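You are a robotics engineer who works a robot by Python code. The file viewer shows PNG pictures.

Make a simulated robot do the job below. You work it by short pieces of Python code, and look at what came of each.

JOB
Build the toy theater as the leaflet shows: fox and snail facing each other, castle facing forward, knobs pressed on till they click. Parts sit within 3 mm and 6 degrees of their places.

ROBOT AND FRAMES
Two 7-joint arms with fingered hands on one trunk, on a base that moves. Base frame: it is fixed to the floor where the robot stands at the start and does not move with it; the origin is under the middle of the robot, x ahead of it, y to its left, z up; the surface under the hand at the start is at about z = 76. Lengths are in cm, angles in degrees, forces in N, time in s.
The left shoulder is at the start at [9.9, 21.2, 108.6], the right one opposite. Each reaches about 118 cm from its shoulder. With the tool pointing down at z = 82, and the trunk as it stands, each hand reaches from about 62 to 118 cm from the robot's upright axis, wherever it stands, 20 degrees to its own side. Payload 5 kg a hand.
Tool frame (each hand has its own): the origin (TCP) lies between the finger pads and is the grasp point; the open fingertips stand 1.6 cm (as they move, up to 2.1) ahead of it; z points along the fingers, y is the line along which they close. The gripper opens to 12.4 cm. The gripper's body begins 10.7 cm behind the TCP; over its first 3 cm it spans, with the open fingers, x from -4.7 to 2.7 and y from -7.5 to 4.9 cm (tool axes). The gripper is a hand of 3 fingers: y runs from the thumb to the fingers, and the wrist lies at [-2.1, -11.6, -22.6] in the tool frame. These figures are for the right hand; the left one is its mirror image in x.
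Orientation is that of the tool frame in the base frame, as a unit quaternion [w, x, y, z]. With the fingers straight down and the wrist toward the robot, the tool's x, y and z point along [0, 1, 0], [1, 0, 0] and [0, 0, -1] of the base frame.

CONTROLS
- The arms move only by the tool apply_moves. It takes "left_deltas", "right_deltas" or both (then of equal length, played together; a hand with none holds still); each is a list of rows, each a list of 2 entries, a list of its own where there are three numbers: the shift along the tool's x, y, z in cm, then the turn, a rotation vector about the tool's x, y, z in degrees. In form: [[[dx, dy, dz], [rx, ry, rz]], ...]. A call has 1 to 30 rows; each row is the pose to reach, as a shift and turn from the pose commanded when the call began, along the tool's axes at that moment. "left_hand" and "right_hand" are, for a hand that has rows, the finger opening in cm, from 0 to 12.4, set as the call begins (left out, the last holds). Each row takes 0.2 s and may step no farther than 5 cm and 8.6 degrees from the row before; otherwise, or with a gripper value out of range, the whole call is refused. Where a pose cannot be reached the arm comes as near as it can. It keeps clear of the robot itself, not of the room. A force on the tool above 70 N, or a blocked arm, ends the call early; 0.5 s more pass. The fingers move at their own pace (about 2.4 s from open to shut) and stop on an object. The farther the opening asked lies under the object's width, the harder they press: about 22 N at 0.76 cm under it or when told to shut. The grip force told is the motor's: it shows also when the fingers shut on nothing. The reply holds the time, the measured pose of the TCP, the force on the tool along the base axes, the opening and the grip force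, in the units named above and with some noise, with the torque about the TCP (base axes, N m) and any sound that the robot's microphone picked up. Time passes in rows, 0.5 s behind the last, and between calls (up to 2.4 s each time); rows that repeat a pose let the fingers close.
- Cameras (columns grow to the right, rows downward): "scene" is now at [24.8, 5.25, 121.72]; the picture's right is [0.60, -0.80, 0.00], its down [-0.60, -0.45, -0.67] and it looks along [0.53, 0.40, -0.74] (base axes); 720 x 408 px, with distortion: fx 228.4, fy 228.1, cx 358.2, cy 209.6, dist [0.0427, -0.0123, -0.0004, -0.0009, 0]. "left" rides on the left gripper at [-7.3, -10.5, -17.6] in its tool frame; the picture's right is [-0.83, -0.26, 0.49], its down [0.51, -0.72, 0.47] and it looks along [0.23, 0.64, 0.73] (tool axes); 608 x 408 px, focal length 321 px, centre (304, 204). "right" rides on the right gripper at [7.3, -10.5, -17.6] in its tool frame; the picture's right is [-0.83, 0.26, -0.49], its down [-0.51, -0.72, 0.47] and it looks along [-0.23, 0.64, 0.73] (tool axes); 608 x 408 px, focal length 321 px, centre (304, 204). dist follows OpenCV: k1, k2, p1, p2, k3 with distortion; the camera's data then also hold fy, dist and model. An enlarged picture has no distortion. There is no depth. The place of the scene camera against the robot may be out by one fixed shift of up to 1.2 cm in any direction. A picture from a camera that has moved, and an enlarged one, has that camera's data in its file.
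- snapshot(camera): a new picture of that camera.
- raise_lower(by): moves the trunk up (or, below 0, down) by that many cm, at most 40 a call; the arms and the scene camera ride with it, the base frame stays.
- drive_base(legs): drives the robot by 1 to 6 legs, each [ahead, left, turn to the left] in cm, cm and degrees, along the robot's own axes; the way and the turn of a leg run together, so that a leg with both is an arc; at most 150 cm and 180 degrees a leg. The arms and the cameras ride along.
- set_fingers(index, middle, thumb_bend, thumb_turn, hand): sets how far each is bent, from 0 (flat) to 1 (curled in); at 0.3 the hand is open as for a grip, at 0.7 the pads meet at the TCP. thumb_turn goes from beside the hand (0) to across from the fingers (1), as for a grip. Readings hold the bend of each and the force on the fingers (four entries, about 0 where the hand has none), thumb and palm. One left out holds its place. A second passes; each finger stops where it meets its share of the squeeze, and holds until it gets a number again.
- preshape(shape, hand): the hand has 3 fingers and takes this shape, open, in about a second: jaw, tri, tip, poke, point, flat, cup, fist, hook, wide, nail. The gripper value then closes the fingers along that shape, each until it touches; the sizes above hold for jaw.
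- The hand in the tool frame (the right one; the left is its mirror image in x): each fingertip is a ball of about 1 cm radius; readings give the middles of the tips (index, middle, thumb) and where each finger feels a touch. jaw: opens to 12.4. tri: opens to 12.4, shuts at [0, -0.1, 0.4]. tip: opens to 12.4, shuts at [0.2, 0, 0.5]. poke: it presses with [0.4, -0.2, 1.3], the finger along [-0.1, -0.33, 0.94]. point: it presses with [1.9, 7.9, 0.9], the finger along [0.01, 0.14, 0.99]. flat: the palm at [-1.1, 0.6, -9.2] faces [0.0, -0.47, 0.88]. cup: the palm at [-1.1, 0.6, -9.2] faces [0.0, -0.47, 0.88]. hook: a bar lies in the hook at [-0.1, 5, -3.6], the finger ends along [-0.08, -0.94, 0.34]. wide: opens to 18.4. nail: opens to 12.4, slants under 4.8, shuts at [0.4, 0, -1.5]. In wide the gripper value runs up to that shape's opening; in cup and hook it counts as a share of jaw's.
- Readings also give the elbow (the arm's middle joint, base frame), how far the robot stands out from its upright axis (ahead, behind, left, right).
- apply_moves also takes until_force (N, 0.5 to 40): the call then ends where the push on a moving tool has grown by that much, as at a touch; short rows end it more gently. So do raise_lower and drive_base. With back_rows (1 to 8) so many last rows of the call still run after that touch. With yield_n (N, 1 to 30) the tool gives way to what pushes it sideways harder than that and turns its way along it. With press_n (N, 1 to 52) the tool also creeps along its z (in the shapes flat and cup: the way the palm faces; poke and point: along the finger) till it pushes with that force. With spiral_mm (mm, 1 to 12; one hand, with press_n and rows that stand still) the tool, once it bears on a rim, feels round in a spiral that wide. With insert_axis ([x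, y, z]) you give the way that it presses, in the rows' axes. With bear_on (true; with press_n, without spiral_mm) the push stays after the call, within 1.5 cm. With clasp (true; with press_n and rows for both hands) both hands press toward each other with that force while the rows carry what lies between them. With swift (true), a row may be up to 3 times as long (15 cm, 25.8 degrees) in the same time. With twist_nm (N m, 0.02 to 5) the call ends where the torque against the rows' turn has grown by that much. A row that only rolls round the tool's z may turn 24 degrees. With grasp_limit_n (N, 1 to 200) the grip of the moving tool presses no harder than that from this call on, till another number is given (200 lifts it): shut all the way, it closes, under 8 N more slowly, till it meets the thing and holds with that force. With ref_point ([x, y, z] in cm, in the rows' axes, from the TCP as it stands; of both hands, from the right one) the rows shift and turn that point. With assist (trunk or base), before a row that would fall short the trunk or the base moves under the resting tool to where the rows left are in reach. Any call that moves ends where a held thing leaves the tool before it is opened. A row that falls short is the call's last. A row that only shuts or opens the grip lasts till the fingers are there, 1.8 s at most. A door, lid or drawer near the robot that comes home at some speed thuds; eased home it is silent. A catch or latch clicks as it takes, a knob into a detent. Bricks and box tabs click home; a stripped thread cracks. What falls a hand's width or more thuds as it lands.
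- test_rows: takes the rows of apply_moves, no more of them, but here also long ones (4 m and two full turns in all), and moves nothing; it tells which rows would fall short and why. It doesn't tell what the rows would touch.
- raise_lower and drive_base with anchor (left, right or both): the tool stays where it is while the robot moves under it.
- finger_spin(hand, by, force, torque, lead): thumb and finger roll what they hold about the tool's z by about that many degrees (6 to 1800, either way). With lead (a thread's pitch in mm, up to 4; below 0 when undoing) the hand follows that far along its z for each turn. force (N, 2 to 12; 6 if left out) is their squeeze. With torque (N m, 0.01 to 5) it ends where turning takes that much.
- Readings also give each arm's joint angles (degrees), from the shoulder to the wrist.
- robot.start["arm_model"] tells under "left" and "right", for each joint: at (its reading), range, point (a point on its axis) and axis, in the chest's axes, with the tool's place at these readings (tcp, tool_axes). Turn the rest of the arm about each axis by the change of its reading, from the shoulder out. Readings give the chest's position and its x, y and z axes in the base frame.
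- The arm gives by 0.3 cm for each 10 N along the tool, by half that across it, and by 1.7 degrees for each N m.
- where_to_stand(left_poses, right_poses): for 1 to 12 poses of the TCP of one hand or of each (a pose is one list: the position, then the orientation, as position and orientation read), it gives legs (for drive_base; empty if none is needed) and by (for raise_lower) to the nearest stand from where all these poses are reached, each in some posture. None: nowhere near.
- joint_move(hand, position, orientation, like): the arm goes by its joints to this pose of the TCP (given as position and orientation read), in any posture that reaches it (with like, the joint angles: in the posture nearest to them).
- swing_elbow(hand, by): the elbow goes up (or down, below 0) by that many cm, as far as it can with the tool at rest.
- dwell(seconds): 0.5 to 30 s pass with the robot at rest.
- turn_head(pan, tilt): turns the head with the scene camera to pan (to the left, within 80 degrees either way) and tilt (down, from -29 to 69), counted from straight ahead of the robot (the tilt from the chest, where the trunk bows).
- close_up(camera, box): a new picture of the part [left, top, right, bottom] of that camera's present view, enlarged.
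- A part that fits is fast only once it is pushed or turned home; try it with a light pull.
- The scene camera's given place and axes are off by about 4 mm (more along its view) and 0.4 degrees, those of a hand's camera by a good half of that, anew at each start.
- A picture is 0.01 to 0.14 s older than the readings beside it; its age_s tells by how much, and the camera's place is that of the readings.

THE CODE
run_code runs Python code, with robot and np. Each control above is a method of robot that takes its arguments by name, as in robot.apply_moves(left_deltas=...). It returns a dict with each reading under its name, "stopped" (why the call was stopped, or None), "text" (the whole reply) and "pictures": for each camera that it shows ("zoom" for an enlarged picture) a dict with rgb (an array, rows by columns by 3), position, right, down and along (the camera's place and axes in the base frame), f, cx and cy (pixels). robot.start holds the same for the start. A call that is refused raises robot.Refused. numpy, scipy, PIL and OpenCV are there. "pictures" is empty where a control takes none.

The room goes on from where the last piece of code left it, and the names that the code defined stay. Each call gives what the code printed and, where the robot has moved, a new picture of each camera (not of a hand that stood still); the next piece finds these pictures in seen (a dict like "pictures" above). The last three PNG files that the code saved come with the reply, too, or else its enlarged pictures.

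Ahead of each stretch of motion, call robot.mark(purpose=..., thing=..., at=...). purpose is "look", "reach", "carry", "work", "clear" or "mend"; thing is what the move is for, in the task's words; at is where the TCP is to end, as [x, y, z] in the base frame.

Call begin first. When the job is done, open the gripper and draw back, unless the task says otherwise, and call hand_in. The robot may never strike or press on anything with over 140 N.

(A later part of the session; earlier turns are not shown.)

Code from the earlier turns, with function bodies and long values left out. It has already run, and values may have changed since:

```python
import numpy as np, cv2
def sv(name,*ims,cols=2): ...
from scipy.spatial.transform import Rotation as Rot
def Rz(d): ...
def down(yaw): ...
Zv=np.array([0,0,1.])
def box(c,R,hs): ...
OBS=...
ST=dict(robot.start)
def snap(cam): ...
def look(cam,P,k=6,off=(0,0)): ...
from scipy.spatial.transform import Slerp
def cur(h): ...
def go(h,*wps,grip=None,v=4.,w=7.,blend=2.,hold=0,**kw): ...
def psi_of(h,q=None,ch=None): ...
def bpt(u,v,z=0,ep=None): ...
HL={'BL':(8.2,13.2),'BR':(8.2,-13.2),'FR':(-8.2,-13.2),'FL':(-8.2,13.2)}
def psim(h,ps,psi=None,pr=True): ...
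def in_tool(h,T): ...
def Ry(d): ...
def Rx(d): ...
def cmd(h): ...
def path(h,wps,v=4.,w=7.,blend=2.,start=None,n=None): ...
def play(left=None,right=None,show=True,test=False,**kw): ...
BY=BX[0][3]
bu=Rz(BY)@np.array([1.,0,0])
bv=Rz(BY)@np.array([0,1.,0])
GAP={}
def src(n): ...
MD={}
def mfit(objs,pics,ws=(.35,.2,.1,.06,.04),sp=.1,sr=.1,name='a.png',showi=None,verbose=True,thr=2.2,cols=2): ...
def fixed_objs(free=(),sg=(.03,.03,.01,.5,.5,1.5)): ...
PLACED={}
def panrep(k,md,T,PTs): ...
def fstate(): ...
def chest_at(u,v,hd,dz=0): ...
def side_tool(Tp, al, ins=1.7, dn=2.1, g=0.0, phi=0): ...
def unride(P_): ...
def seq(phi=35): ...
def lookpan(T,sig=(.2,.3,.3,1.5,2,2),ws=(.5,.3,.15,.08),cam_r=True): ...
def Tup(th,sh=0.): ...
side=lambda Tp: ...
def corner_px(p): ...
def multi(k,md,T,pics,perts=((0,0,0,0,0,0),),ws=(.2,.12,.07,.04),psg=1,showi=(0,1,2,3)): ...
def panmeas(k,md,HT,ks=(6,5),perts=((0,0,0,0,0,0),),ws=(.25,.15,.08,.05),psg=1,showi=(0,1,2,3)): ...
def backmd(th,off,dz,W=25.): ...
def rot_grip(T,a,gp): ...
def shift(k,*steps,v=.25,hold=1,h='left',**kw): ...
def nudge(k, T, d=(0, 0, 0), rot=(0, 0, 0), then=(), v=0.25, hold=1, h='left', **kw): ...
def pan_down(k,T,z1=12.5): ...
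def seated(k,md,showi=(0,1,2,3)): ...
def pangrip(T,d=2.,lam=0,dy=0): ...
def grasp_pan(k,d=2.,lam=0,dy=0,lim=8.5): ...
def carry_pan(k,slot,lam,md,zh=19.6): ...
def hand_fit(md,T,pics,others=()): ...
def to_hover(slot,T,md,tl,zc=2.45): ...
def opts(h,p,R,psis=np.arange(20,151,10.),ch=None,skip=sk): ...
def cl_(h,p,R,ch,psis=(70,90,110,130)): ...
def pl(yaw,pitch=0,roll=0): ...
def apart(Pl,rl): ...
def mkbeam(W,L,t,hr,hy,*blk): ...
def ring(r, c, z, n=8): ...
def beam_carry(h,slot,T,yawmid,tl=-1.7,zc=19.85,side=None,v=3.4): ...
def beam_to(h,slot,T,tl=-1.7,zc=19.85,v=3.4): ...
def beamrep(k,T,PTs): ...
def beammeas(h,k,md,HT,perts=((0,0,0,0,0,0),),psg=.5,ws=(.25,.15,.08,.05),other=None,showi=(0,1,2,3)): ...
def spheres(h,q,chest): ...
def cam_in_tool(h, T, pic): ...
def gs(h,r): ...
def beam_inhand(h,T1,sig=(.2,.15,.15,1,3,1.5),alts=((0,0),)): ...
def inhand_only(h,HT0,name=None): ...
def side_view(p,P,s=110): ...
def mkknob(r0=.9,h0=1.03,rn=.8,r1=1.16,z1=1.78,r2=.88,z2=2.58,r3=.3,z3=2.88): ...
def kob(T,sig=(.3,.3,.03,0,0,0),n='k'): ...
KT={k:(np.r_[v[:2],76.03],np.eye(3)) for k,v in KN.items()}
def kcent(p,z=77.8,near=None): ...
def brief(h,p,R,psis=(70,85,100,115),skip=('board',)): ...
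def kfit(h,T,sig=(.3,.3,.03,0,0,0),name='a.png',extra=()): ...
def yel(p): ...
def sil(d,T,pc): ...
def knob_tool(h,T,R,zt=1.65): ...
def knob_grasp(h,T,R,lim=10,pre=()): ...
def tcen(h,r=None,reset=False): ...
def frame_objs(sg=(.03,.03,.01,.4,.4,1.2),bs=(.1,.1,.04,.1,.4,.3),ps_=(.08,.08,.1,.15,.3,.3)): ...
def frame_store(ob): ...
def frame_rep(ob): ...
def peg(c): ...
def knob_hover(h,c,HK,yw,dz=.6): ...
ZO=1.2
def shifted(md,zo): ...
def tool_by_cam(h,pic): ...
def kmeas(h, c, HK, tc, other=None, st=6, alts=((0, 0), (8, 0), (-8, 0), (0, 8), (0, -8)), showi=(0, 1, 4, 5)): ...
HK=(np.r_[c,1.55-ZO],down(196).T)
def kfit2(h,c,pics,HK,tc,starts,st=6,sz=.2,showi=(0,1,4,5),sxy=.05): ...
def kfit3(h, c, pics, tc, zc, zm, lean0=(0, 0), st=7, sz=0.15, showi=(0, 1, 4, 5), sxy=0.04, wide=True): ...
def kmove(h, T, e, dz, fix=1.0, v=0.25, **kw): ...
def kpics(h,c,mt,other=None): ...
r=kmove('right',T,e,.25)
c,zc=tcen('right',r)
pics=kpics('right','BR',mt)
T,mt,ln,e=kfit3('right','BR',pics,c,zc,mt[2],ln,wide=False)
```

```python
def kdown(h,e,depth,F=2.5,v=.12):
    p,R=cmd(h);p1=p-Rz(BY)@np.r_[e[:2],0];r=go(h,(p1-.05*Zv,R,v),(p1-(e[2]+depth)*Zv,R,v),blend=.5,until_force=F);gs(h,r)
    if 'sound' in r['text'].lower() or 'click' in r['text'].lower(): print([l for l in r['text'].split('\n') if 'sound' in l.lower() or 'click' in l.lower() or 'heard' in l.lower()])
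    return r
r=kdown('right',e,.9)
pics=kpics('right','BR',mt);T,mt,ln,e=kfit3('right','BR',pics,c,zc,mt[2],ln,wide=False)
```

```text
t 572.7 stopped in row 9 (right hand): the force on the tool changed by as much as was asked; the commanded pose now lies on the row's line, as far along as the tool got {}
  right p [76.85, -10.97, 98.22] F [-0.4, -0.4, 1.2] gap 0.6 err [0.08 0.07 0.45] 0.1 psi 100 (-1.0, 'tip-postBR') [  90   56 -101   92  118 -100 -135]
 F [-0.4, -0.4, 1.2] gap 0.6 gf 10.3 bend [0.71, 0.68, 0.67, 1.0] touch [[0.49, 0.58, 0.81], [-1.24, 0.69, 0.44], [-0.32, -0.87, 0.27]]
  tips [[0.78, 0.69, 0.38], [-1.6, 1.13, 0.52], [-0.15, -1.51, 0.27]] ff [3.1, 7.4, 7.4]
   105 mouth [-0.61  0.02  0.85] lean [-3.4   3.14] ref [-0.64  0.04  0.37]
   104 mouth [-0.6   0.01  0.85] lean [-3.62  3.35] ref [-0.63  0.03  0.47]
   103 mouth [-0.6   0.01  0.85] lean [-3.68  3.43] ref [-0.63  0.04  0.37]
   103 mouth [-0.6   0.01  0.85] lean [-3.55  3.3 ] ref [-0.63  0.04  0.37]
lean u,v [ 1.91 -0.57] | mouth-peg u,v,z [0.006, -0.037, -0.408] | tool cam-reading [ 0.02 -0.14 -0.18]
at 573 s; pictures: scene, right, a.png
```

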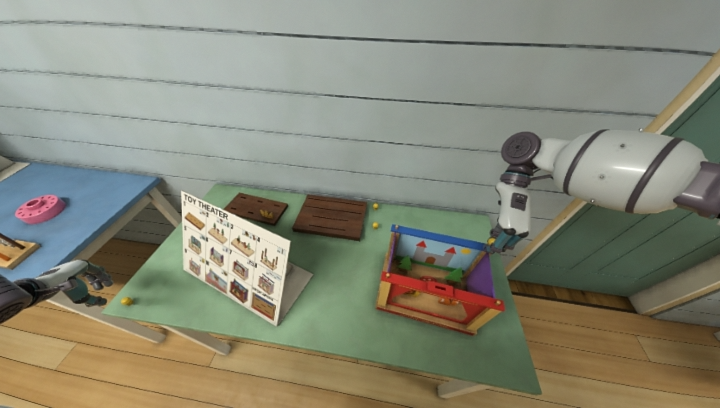

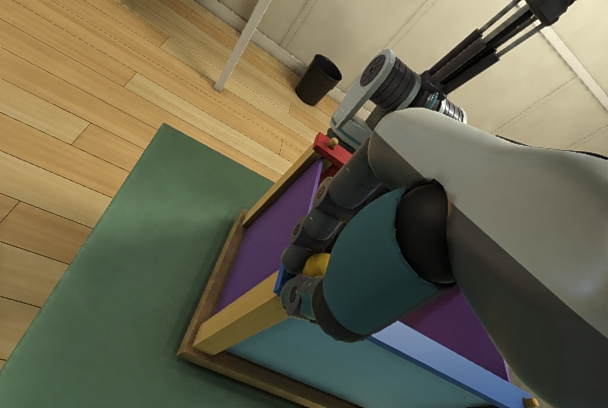

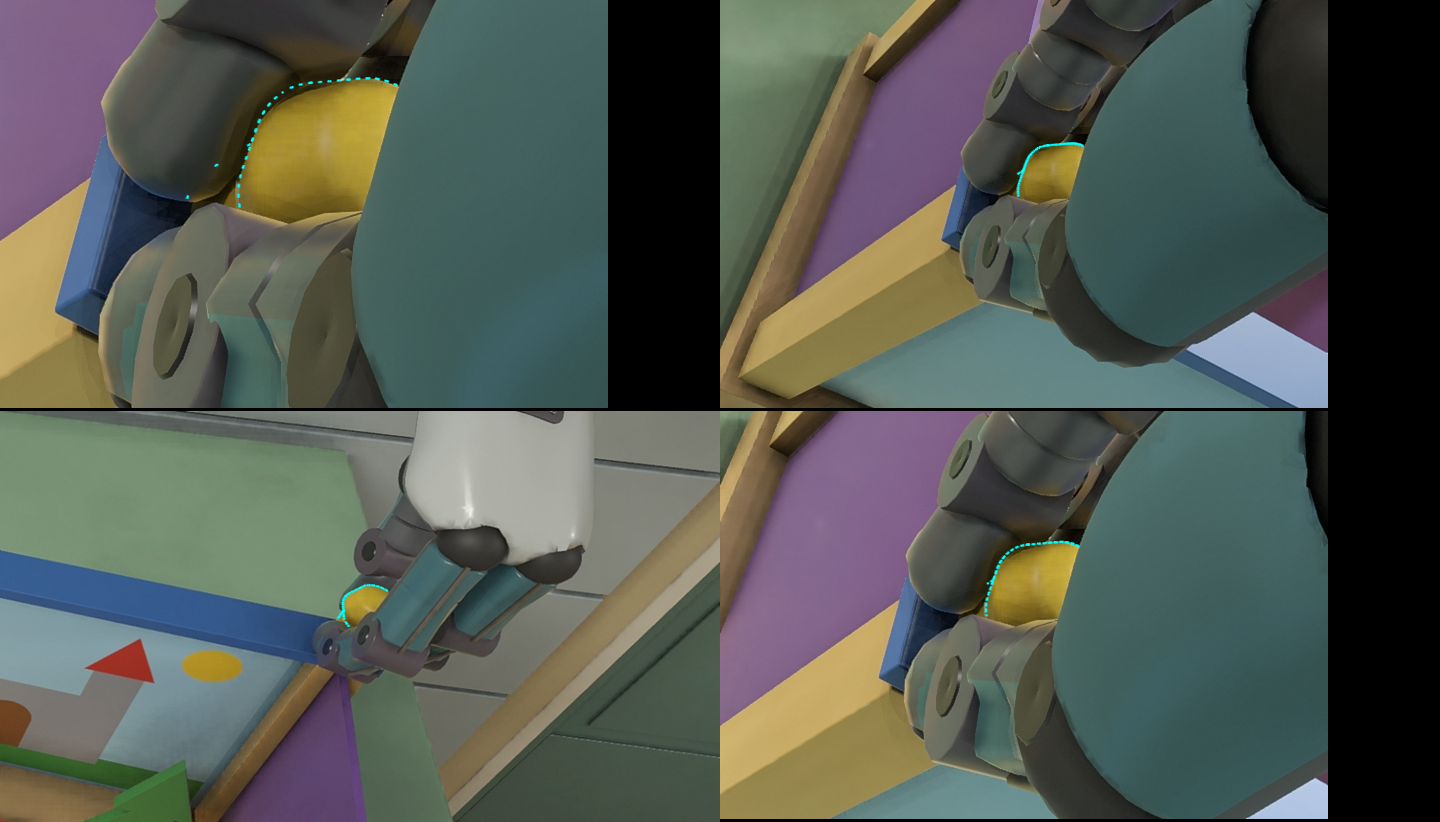

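```python
def snd(r):
    L=[l for l in r['text'].split('\n') if any(k in l.lower() for k in('sound','click','heard','thud','crack','micro'))]
    if L: print('SOUND',L)
    return L
p,R=cmd('right');Rv=down(196);P=peg('BR');pp0=P+(2.9+1.6)*Zv-Rv@[-.4,.1,0]
robot.mark(purpose='work',thing='knob',at=list(map(float,pp0-2.*Zv)))
ps=[(p+.08*Zv,R)]*4+path('right',[(p+1.2*Zv,R,.6),(pp0,Rv,.9)],blend=1,w=3,start=(p+.08*Zv,R));r=play(right=ps,right_hand=2.9);snd(r)
def kcheck(c,cams,z0=-.7,showi=None,name='a.png'):
    P=peg(c);pics=[]
    for h in cams: pics+=[look(h,P+.5*Zv,6),look(h,P,2.5 if h!='scene' else 3.5)]
    mfit(fixed_objs(),pics,ws=(.25,.15,.08,.05),sp=.15,sr=.15,name=None,verbose=False);res=[]
    for z in (z0-.3,z0,z0+.3):
        ob=[kob((P+z*Zv,np.eye(3)),(.05,.05,.3,2,2,0))];n=mfit(ob,pics,ws=(.25,.15,.08,.05),sp=0,sr=0,name=None,verbose=False)[0];res.append((n,ob))
    ob=max(res,key=lambda x:x[0])[1];ob[0]['sig']=(.01,.01,.02,.3,.3,0);mfit(ob,pics,ws=(.05,),sp=0,sr=0,name=name,showi=showi or tuple(range(0,len(pics),2)));T=ob[0]['T']
    print(c,'mouth-peg',np.round((T[0]-P)@Rz(BY),3).tolist(),'lean',np.degrees((T[1][:,2]@Rz(BY))[:2]));return T
Tk=kcheck('BR',('right','scene'))
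```

```text
t 576.1 None {}
  right p [76.62, -11.0, 102.13] F [-0.3, 0.5, 0.1] gap 3.01 err [-0.17 -0.18 -0.02] 0.4 psi 98 (2.9, 'tip-postBR') [  93   58 -100   97  115 -100 -129]
inliers [134] [(67, 0.49), (57, 0.39), (29, 0.34), (15, 0.21)]
BR mouth-peg [0.029, 0.003, -0.808] lean [-0.3   0.06]
at 576 s; pictures: scene, right, a.png
```

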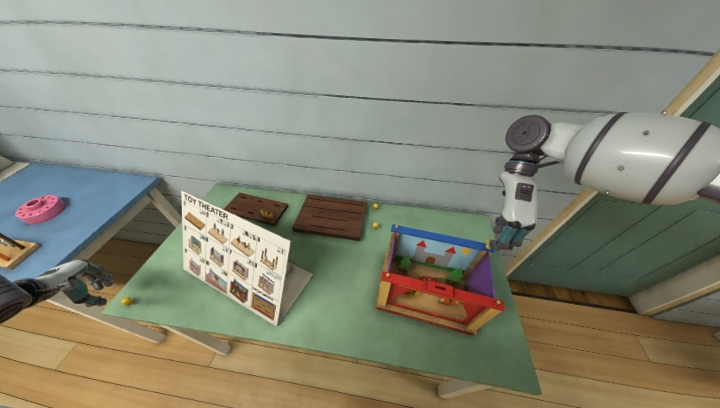

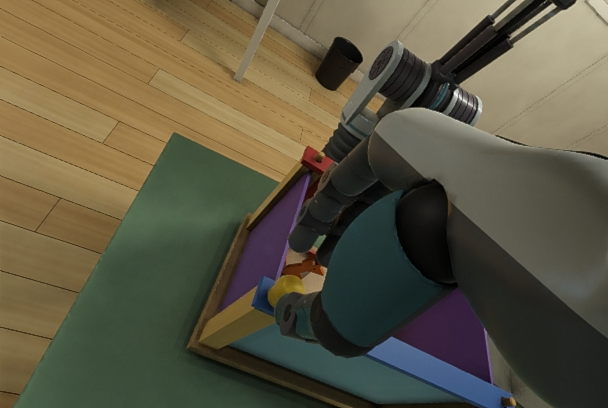

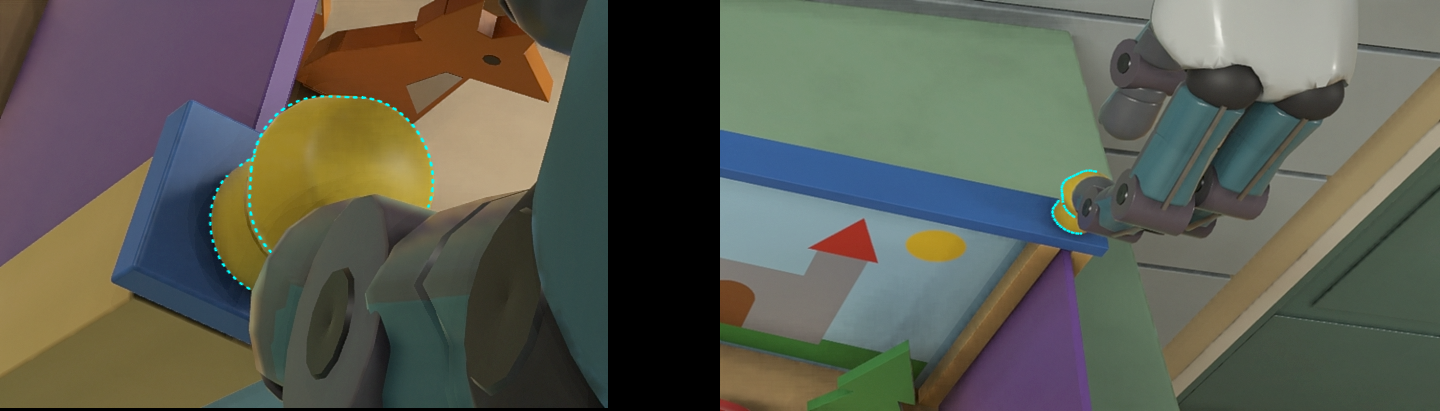

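```python
def kpress(h,c,R,F=18,over=1.,first=True):
    sx=1 if h=='right' else -1;P=peg(c);q=P-R@[-.4*sx,.12,0];p,_=cmd(h)
    ps=([(q+(p[2]-q[2])*Zv,R)]*3 if first else [])+path(h,[(q+3.35*Zv,R,.4),(q+(3.1-over)*Zv,R,.15)],blend=.5,start=(q+(p[2]-q[2])*Zv,R))
    r=play(**{h:ps,h+'_hand':0},until_force=F,grasp_limit_n=15);gs(h,r);snd(r);print('TCP over peg',(cur(h)[0]-P)[2]);return r
r=kpress('right','BR',Rv);print(r['text'][-400:])
```

```text
t 579.4 stopped in row 14 (right hand): the force on the tool changed by as much as was asked; the commanded pose now lies on the row's line, as far along as the tool got {'heard': 'snap'}
  right p [76.74, -10.86, 101.02] F [-1.5, -0.7, 5.6] gap 0.0 err [-0.07 -0.04  1.27] 0.6 psi 98 (1.5, 'tip-postBR') [  93   57 -100   97  114 -100 -129]
 F [-1.5, -0.7, 5.6] gap 0.0 gf 12.0 bend [0.7, 0.72, 0.7, 1.0] touch [None, [-0.98, -0.07, 1.25], None]
  tips [[0.89, 0.48, 0.53], [-1.62, 0.33, 0.28], [-0.01, -0.79, 0.28]] ff [0.0, 3.3, 0.1]
SOUND ['heard: snap']
TCP over peg 3.3744609106000496
heading: [14.58, -5.32, 27.6]
stands out: [71.0, 26.0, 83.5, 67.9]
chest position: [13.05, -5.63, 137.72]
chest axes: [[0.8771, 0.4615, -0.133], [-0.4657, 0.885, -0.0001], [0.1177, 0.0621, 0.9911]]
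head pan, tilt: [5.1, 48.1]
heard: snap
stopped in row 14 (right hand): the force on the tool changed by as much as was asked; the commanded pose now lies on the row's line, as far along as the tool got
at 579 s; pictures: scene, right
```

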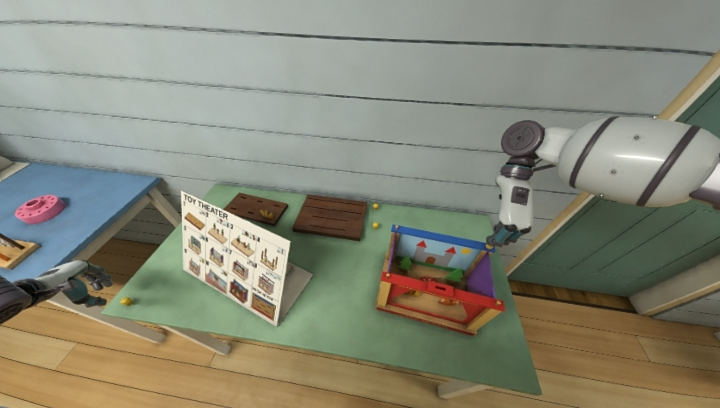

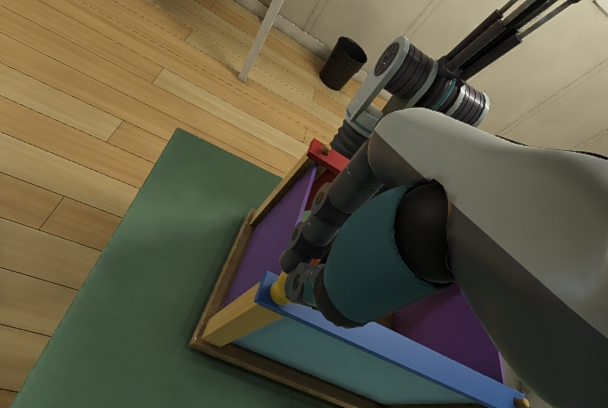

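```python
def add_knob(c,T):
    PLACED['k'+c]=(MD['knob'],T);OBS['k'+c]=box(bpt(*HL[c],17.7+1.45),Rz(BY),[1.15,1.15,1.45])
p,R=cur('right');Rk=down(172);pk_=knob_tool('right',KT['K2'],Rk,6.5)[0];sl=Slerp([0,1],Rot.from_matrix([R,Rk]))
w=[(p+2*Zv,R,1.2),(p+3.5*Zv+2*bu+2*bv,R),(np.r_[(p*.2+pk_*.8)[:2],100.],sl(.8).as_matrix()),(pk_+8*Zv,Rk),(pk_,Rk,2.)]
add_knob('BR',(peg('BR')-Zv,np.eye(3)));GAP['right']=3.6;ps=path('right',w,v=4,w=7.5,blend=2,start=(p,R));o_=psim('right',ps);GAP.clear();print([x[2] for x in o_[2::2]]);t=play(right=ps,test=True);print(t)
if t.startswith('every'):
    robot.mark(purpose='reach',thing='second knob',at=list(map(float,KT['K2'][0]+1.7*Zv)))
    r=play(right=ps[:6],right_hand=3.6);PLACED.pop('kBR');Tk=kcheck('BR',('right','scene'),z0=-1,name='b.png');add_knob('BR',Tk)
    r=play(right=ps[6:])
    T,pk=kfit('right',KT['K2']);print(T[0],KT['K2'][0],in_tool('right',T)[0]);KT['K2']=T
```

```text
unreach 0 min (1.0, 'tip-kBR') psi [98, 98, 98, 98, 98, 98, 98] end q [  80.    9. -102.   38.  124.  -85. -122.] marg 14
[(2.4, 'tip-kBR'), (5.5, 'tip-bblue'), (4.8, 'tip-bblue'), (5.4, 'tip-bblue'), (5.4, 'wrist-wall'), (3.5, 'wrist-wall'), (2.7, 'wrist-wall'), (2.7, 'wrist-wall'), (2.7, 'wrist-wall')]
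every row is in reach
right fingertips at the last pose, as now bent (base frame): [[78.5, 26.0, 81.7], [79.1, 28.4, 81.9], [80.0, 26.7, 81.9]]
t 581.1 None {}
  right p [78.33, 1.33, 102.58] F [0.0, 0.0, -0.1] gap 3.6 err [ 0.16  0.3  -0.41] 0.7 psi 96 (4.8, 'tip-bblue') [  93   44  -98   86  119  -98 -120]
inliers [188] [(94, 0.79), (87, 0.36), (53, 0.71), (34, 0.46)]
BR mouth-peg [0.051, -0.008, -0.946] lean [-0.63  0.46]
t 584.1 None {}
  right p [78.98, 26.55, 82.73] F [0.3, -0.4, -0.1] gap 3.6 err [ 0.04 -0.25  0.19] 0.3 psi 94 (2.8, 'wrist-wall') [  78    9  -98   38  120  -86 -121]
inliers [147] [(34, 0.32), (70, 0.2), (70, 0.65)]
[79.09 27.27 76.05] [79.21 27.1  76.04] [-0.71 -0.01  6.68]
at 584 s; pictures: scene, right, b.png, a.png
```

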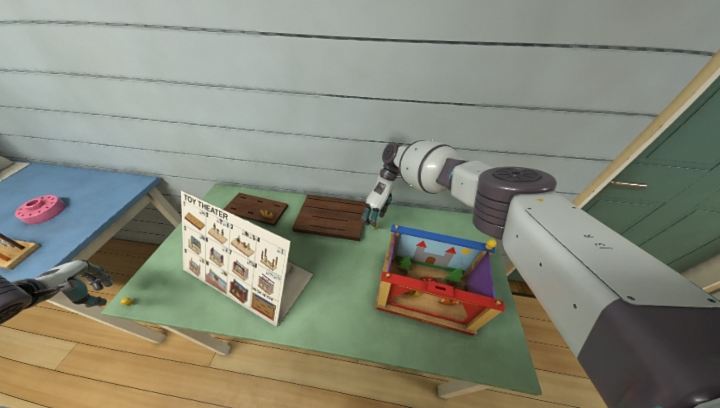

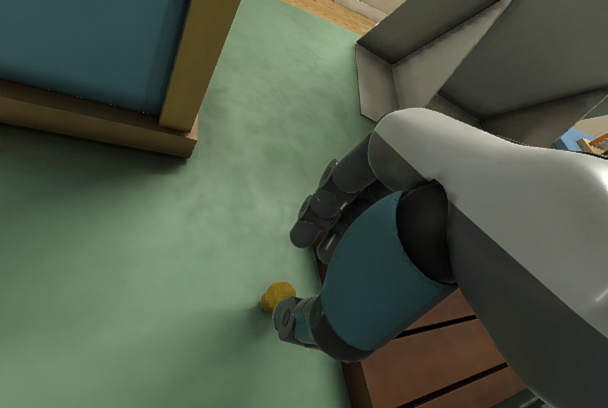

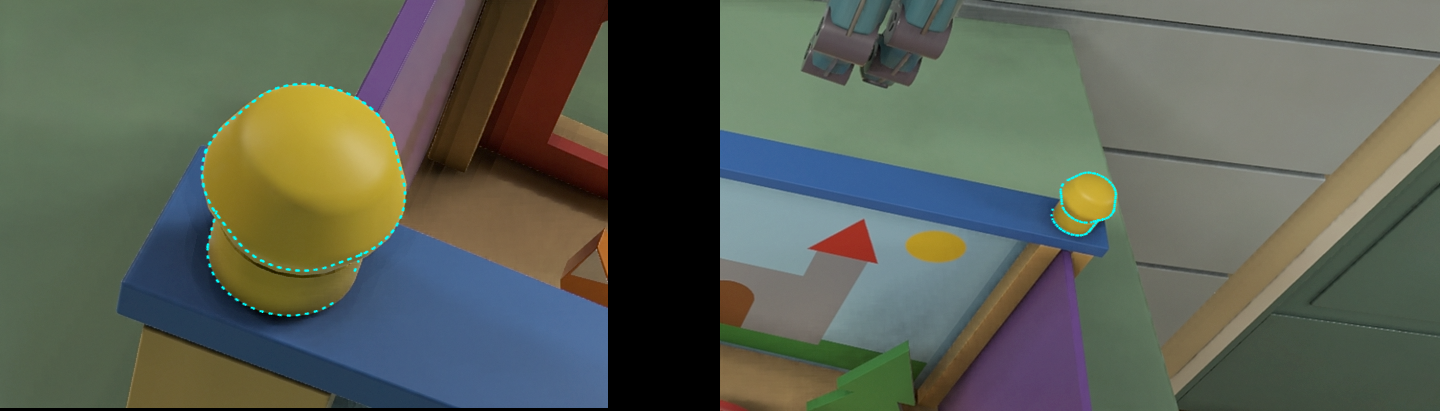

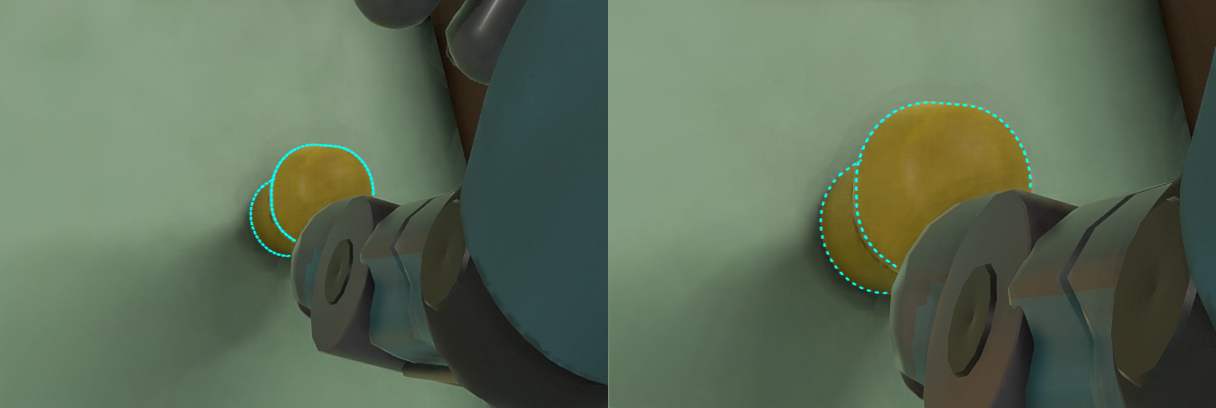

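```python
print(ST['t'],ST['right_position'],ST['right_finger_gap'])
KX,KY=-.45,-.1
def knob_tool(h,T,R,zt=1.65): return T[0]-R@[KX*(1 if h=='right' else -1),KY,zt],R
def knob_grasp(h,T,R,lim=6.5,pre=()):
    g=knob_tool(h,T,R,1.7);r=go(h,*pre,(g[0]+2.4*Zv,R,1.2),(g[0]+.6*Zv,R,.8),g+(.35,),blend=1.,until_force=3)
    if r['stopped'] and cur(h)[0][2]-g[0][2]>.3: return None
    T1,pk=kfit(h,T,sig=(.15,.15,.1,0,0,0),name='b.png');a=cam_in_tool(h,T1,pk[0])[0];print('knob in tool',a,'table z in tool',in_tool(h,T)[0][2])
    p,R=cmd(h);e=np.r_[a[:2]-np.array([KX*(1 if h=='right' else -1),KY]),0];e=np.clip(e,-.3,.3)
    r=play(**{h:[(p+R@e,R)]*10,h+'_hand':0},grasp_limit_n=lim,show=False)
    if ST[h+'_grasp_force']<lim*.7: r=play(**{h:[cmd(h)]*3},show=False)
    gs(h,r);return r
g=knob_tool('right',KT['K2'],Rk,1.7);o_=psim('right',[g]);t=play(right=[g],test=True);print(t)
if t.startswith('every'):
    robot.mark(purpose='reach',thing='second knob',at=list(map(float,g[0])))
    r=knob_grasp('right',KT['K2'],Rk)
    if r: c,zc=tcen('right',r,True)
    sv('a.png',look('right',KT['K2'][0]+1.6*Zv,6),look('scene',KT['K2'][0]+1.6*Zv,6))
```

```text
584.1 [78.98, 26.55, 82.73] 3.6
unreach 0 min (2.5, 'knuck-rack') psi [94] end q [  75.    3.  -98.   25.  120.  -87. -128.] marg 23
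every row is in reach
right fingertips at the last pose, as now bent (base frame): [[76.1, 26.2, 77.3], [76.4, 28.7, 77.3], [81.8, 26.3, 77.5]]
t 586.8 None {}
  right p [78.95, 26.66, 77.84] F [0.3, -0.5, -0.2] gap 3.6 err [ 0.02 -0.18  0.09] 0.3 psi 93 (2.6, 'knuck-rack') [  75    4  -97   27  119  -87 -127]
inliers [152] [(51, 0.66), (85, 0.47), (87, 0.76)]
knob in tool [-0.52 -0.09  1.74] table z in tool 1.7867931078772405
 F [0.1, 0.1, -0.7] gap 0.93 gf 4.7 bend [0.7, 0.68, 0.65, 1.0] touch [[0.1, 0.4, 0.47], [-1.15, 0.58, 0.36], [-0.35, -0.97, 0.21]]
  tips [[0.9, 0.87, 0.41], [-1.51, 1.29, 0.55], [0.11, -1.75, 0.35]] ff [1.6, 4.0, 3.8]
touch centre [-0.61 -0.12] r 0.89 z [0.47 0.36 0.21] 1
at 590 s; pictures: scene, right, b.png, a.png
```

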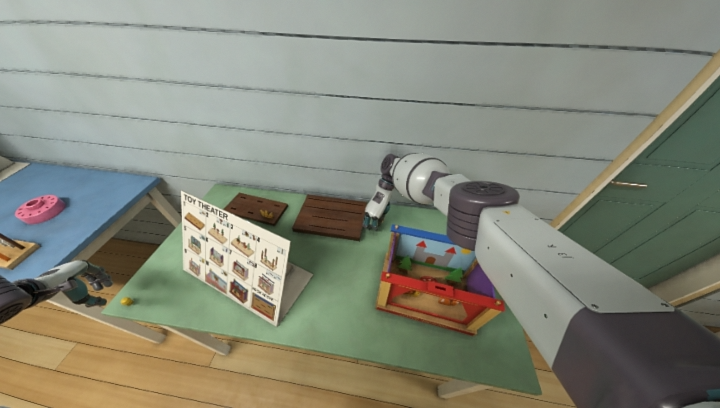

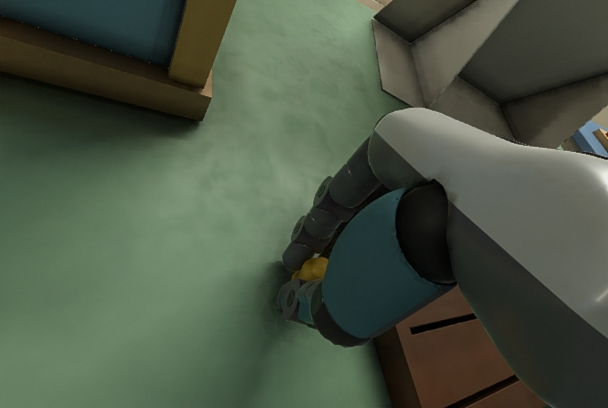

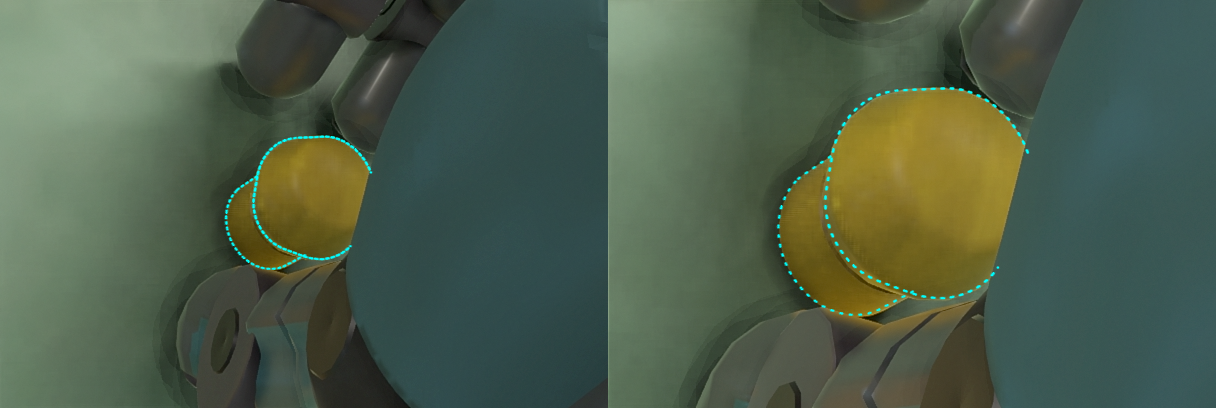

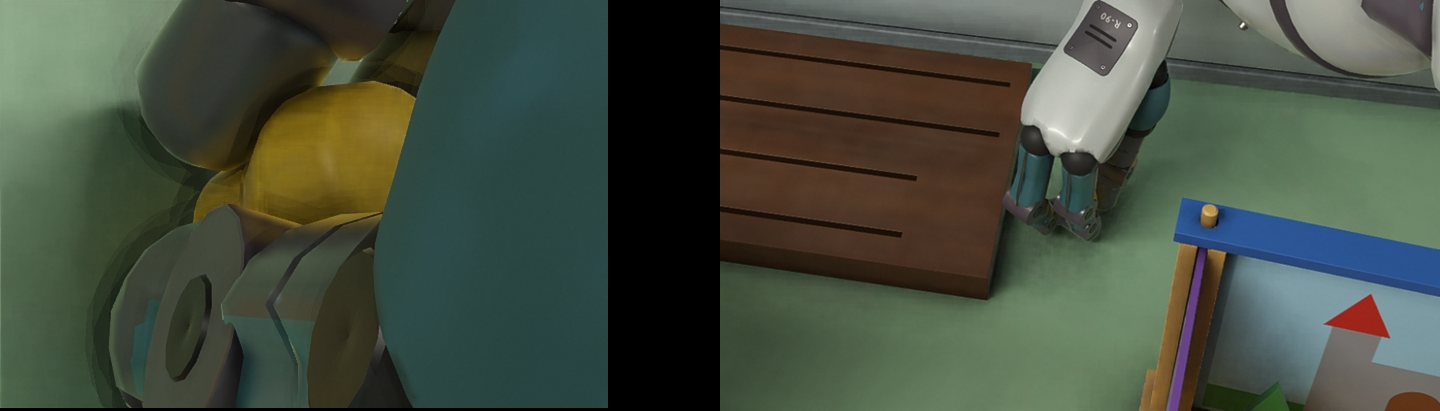

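```python
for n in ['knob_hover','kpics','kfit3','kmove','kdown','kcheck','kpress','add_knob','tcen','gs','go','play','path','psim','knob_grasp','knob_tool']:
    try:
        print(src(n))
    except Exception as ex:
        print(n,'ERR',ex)
print(cur('right'))
print(HK)
```

```text
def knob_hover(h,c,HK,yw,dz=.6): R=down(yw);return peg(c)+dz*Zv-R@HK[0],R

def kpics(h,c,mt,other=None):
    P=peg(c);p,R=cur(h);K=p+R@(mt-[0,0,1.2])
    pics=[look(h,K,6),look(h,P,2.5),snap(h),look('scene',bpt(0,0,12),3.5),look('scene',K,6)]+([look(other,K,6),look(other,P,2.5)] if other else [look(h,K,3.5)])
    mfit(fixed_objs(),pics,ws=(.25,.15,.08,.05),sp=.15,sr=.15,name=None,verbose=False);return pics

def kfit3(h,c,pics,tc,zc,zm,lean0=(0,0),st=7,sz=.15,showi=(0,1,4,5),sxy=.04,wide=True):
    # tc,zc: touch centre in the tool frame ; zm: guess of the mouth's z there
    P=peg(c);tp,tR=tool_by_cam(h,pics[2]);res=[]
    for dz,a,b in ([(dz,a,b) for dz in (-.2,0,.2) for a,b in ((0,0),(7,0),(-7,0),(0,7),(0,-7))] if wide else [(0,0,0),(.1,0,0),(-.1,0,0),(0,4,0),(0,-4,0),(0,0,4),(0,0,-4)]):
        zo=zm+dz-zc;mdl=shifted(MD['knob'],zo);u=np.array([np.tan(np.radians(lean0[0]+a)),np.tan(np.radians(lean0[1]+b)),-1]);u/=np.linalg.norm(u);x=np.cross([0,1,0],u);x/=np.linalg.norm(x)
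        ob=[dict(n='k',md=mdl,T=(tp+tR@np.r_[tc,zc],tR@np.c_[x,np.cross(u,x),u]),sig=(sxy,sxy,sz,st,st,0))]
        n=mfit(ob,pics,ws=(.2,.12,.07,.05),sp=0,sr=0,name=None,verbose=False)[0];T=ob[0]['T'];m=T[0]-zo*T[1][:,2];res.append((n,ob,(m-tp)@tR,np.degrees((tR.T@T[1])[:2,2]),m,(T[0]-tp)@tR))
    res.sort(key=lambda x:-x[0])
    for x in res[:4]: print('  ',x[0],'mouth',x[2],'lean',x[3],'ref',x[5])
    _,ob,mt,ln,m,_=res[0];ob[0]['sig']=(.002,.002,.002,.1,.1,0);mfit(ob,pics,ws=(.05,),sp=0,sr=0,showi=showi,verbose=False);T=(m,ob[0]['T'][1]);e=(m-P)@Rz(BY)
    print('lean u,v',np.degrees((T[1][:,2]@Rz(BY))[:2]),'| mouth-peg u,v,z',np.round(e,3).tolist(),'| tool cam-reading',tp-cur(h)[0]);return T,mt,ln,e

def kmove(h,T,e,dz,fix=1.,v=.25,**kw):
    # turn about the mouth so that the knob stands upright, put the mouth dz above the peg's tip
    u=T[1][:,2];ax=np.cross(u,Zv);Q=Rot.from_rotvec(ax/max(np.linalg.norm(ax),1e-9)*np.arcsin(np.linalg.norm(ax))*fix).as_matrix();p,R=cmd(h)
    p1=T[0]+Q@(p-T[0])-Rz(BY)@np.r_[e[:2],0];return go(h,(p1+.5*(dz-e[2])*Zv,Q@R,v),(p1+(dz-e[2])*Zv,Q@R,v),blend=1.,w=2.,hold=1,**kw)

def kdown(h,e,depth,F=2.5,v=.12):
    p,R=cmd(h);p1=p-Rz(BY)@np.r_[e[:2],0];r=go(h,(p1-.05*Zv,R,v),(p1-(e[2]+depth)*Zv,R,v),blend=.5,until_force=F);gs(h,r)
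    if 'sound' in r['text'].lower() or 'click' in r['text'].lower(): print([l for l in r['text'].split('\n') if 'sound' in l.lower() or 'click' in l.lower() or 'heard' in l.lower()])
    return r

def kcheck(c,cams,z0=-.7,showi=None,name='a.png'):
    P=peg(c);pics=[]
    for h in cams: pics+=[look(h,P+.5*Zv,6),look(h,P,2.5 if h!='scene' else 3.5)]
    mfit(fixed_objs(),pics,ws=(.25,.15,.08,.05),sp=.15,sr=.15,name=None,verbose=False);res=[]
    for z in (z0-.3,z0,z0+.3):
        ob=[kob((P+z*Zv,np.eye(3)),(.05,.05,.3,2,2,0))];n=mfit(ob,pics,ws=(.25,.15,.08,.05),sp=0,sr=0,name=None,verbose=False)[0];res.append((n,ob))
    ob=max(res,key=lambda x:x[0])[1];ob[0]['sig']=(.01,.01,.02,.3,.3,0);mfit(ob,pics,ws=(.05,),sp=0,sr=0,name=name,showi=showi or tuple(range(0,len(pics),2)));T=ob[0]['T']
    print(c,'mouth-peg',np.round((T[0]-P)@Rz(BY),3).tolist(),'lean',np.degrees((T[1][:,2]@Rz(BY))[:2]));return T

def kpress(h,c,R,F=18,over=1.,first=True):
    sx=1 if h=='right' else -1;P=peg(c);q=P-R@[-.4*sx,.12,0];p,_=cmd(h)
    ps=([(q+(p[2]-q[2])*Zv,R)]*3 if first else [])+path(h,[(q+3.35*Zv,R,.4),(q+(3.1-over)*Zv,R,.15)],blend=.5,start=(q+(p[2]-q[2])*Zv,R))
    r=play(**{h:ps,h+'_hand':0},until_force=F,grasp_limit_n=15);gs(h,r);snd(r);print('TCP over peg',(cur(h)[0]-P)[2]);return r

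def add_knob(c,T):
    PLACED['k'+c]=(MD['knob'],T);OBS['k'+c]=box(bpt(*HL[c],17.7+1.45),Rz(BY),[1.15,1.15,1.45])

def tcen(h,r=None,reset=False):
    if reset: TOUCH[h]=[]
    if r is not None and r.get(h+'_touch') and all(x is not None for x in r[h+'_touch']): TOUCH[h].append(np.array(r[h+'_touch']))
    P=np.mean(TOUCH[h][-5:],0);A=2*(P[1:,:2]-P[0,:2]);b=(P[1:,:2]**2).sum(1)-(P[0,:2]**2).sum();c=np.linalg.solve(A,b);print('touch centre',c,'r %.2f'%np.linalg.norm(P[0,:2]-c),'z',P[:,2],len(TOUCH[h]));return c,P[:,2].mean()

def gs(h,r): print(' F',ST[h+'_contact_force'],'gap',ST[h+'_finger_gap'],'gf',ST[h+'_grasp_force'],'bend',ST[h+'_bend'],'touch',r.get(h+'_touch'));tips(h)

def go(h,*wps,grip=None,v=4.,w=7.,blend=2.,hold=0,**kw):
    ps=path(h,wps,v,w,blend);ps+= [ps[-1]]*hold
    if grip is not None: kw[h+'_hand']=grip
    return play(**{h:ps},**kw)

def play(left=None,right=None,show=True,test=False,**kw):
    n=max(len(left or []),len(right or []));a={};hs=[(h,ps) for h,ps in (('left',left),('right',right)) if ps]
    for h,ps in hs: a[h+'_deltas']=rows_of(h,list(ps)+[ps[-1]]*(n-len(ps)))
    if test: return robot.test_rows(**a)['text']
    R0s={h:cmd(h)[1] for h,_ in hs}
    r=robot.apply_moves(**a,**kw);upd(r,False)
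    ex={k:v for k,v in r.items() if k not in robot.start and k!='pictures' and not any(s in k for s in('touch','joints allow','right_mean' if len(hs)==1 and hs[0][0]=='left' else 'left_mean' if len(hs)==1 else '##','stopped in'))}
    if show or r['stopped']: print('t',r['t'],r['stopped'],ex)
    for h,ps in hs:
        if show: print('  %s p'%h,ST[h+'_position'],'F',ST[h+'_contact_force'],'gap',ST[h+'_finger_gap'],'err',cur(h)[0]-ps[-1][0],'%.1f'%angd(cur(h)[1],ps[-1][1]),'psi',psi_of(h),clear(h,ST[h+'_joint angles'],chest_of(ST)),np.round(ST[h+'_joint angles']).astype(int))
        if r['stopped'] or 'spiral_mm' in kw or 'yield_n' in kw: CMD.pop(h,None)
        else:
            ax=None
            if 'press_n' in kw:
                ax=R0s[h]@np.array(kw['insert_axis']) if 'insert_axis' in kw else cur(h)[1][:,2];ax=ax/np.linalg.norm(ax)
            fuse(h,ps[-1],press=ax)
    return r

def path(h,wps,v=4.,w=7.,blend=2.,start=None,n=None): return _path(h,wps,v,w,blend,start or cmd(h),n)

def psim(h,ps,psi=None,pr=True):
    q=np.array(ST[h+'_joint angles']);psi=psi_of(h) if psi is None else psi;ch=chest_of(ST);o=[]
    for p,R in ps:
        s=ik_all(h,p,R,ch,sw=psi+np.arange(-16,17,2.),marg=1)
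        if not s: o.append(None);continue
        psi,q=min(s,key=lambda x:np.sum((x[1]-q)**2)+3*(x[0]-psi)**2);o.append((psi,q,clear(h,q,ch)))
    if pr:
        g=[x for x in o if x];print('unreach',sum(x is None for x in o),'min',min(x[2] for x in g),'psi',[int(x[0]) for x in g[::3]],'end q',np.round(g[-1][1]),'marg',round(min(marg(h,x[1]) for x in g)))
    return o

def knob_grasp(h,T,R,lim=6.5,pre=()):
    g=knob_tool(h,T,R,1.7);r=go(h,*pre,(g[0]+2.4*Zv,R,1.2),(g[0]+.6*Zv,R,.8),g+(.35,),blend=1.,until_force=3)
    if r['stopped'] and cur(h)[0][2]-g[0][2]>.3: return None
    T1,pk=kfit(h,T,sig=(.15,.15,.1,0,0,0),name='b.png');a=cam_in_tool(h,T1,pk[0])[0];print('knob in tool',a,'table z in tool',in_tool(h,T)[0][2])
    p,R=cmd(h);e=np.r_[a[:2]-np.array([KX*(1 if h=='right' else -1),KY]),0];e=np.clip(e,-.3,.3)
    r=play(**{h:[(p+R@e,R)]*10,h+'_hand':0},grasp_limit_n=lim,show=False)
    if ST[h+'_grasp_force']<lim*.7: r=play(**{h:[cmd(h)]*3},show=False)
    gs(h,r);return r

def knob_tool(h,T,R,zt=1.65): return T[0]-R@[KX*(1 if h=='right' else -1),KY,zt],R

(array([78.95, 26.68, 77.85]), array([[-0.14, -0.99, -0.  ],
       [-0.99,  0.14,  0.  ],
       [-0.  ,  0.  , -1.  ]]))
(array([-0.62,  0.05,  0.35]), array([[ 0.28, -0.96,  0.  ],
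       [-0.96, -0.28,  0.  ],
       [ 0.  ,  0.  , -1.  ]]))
at 590 s; pictures: none, as the robot has not moved
```

```python
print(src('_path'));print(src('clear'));print(list(OBS.keys()))
p,R=cmd('right');print(p,ST['right_joint angles'],psi_of('right'))
HK2=(np.array([-.61,-.12,1.4]),R)
hv=knob_hover('right','FR',HK2,196,.7);print(hv,peg('FR'),peg('BR'))
wps=[(p+[0,0,3.5],R,1.0),(p+[-2,-3,14],down(178),3.),(np.r_[hv[0][:2]+[6,9],hv[0][2]+5],down(190),4.),(hv[0]+[0,0,2.5],hv[1],2.),hv+(.8,)]
ps=path('right',wps,blend=3.);print(len(ps));o=psim('right',ps)
for x,q in zip(ps,o): print(np.round(x[0],1),q and (q[0],q[2]))
for c in HL: print(c,peg(c))
```

```text
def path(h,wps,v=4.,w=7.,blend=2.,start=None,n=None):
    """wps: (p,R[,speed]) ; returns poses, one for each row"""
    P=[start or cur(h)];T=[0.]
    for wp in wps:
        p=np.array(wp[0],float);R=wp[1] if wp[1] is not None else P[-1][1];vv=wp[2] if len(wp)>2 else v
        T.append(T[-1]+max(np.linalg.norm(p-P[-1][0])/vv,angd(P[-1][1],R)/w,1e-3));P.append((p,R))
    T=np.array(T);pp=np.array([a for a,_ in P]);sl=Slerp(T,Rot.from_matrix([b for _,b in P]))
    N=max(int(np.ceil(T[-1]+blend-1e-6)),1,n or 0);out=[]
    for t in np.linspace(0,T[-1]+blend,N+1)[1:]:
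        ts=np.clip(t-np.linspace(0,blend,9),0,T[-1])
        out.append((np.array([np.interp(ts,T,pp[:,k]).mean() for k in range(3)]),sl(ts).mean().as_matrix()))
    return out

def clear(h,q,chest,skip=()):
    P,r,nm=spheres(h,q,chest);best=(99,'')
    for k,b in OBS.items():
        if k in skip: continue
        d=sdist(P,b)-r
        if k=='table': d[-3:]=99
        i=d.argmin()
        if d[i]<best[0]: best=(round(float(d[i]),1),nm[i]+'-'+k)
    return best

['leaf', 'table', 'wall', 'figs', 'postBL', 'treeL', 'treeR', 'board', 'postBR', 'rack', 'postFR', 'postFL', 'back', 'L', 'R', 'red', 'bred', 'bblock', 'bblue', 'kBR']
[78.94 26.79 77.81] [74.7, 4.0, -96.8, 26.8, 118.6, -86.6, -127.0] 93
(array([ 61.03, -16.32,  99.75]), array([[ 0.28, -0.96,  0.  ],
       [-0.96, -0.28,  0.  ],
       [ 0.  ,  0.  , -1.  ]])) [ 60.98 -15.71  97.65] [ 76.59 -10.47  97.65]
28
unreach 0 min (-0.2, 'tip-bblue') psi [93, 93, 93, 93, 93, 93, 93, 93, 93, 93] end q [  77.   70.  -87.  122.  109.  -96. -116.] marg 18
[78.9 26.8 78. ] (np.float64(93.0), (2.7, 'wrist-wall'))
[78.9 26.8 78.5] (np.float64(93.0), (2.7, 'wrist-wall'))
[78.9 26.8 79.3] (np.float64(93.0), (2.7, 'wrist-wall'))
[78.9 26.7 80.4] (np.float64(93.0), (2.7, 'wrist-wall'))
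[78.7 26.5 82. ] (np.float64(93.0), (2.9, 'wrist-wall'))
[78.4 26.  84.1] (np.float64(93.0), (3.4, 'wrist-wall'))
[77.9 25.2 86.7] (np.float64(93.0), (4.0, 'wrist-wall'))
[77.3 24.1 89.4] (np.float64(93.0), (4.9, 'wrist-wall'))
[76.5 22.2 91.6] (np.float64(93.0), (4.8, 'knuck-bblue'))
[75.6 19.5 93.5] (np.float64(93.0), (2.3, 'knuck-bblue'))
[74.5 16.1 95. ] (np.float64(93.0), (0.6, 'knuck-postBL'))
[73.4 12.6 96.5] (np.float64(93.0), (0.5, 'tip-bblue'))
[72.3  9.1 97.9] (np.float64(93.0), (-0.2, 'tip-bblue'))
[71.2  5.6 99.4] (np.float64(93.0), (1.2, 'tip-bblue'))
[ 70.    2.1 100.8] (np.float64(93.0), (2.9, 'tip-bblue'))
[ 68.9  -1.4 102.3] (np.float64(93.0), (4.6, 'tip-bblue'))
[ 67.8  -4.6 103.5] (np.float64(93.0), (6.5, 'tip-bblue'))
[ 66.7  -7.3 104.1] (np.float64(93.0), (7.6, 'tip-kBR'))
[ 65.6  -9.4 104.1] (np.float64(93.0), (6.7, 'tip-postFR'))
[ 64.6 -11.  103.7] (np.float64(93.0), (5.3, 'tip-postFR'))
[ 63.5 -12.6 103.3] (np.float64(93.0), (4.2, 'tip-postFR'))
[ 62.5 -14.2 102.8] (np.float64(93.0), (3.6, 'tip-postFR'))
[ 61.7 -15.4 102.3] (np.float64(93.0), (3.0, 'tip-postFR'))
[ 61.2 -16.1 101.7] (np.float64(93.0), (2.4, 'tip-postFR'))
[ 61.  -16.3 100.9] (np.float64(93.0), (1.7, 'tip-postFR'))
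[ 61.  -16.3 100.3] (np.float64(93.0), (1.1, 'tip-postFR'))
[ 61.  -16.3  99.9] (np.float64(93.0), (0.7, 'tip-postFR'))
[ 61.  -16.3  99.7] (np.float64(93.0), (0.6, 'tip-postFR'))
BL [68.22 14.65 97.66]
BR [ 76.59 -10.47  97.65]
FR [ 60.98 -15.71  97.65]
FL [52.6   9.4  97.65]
at 590 s; pictures: none, as the robot has not moved
```

```python
robot.mark(purpose='carry',thing='knob (second of four) to the front right peg',at=list(np.round(hv[0],1)))
r=go('right',(p+[0,0,3.0],R,1.0),blend=1.);gs('right',r);c2,zc2=tcen('right',r,True)
p,R=cmd('right')
wps=[(p+[-1.5,-2,12],down(175),3.5),(np.array([74.5,19,102.]),down(180),4.),(np.r_[hv[0][:2]+[5,9],hv[0][2]+4.5],down(191),4.),(hv[0]+[0,0,2.5],hv[1],2.),hv+(.8,)]
ps=path('right',wps,blend=3.);print(len(ps));o=psim('right',ps)
for x,q in zip(ps,o): print(np.round(x[0],1),q and (q[0],q[2]))
```

```text
t 590.9 None {}
  right p [79.05, 26.75, 80.76] F [-0.2, -1.0, 0.1] gap 0.93 err [ 0.11 -0.04 -0.05] 0.2 psi 94 (2.8, 'wrist-wall') [  77    7  -98   34  120  -86 -123]
 F [-0.2, -1.0, 0.1] gap 0.93 gf 4.8 bend [0.7, 0.68, 0.65, 1.0] touch [[0.12, 0.4, 0.38], [-1.13, 0.59, 0.32], [-0.3, -0.93, 0.27]]
  tips [[0.9, 0.87, 0.41], [-1.51, 1.29, 0.55], [0.11, -1.75, 0.35]] ff [1.6, 4.0, 3.7]
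touch centre [-0.6  -0.11] r 0.88 z [0.38 0.32 0.27] 1
25
unreach 0 min (0.6, 'tip-postFR') psi [94, 94, 94, 94, 94, 94, 94, 94, 94] end q [  80.   70.  -90.  122.  109.  -95. -116.] marg 19
[78.9 26.7 81.5] (np.float64(94.0), (2.8, 'wrist-wall'))
[78.7 26.4 83.1] (np.float64(94.0), (3.0, 'wrist-wall'))
[78.4 25.9 85.8] (np.float64(94.0), (3.5, 'wrist-wall'))
[77.9 25.3 89.1] (np.float64(94.0), (4.1, 'wrist-wall'))
[77.3 24.3 92.5] (np.float64(94.0), (5.0, 'wrist-wall'))
[76.5 22.8 95.7] (np.float64(94.0), (6.0, 'knuck-postBL'))
[75.5 20.7 98.7] (np.float64(94.0), (5.7, 'knuck-postBL'))
[ 74.4  18.1 100.9] (np.float64(94.0), (4.1, 'tip-postBL'))
[ 73.2  14.9 102.2] (np.float64(94.0), (3.5, 'tip-postBL'))
[ 72.   11.3 102.7] (np.float64(94.0), (4.2, 'tip-postBL'))
[ 70.8   7.6 103. ] (np.float64(94.0), (4.8, 'tip-bblue'))
[ 69.6   3.8 103.3] (np.float64(94.0), (5.3, 'tip-bblue'))
[ 68.4   0.1 103.6] (np.float64(94.0), (5.9, 'tip-bblue'))
[ 67.2  -3.5 103.9] (np.float64(94.0), (7.0, 'tip-bblue'))
[ 66.1  -6.5 104. ] (np.float64(94.0), (7.4, 'tip-bblock'))
[ 65.1  -8.9 103.8] (np.float64(94.0), (6.4, 'tip-bred'))
[ 64.1 -10.7 103.5] (np.float64(94.0), (5.1, 'tip-postFR'))
[ 63.2 -12.4 103.1] (np.float64(94.0), (4.0, 'tip-postFR'))
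[ 62.3 -14.1 102.7] (np.float64(94.0), (3.5, 'tip-postFR'))
[ 61.6 -15.3 102.2] (np.float64(94.0), (3.0, 'tip-postFR'))
[ 61.2 -16.1 101.6] (np.float64(94.0), (2.4, 'tip-postFR'))
[ 61.  -16.3 100.9] (np.float64(94.0), (1.7, 'tip-postFR'))
[ 61.  -16.3 100.3] (np.float64(94.0), (1.1, 'tip-postFR'))
[ 61.  -16.3  99.9] (np.float64(94.0), (0.7, 'tip-postFR'))
[ 61.  -16.3  99.7] (np.float64(94.0), (0.6, 'tip-postFR'))
at 591 s; pictures: scene, right
```

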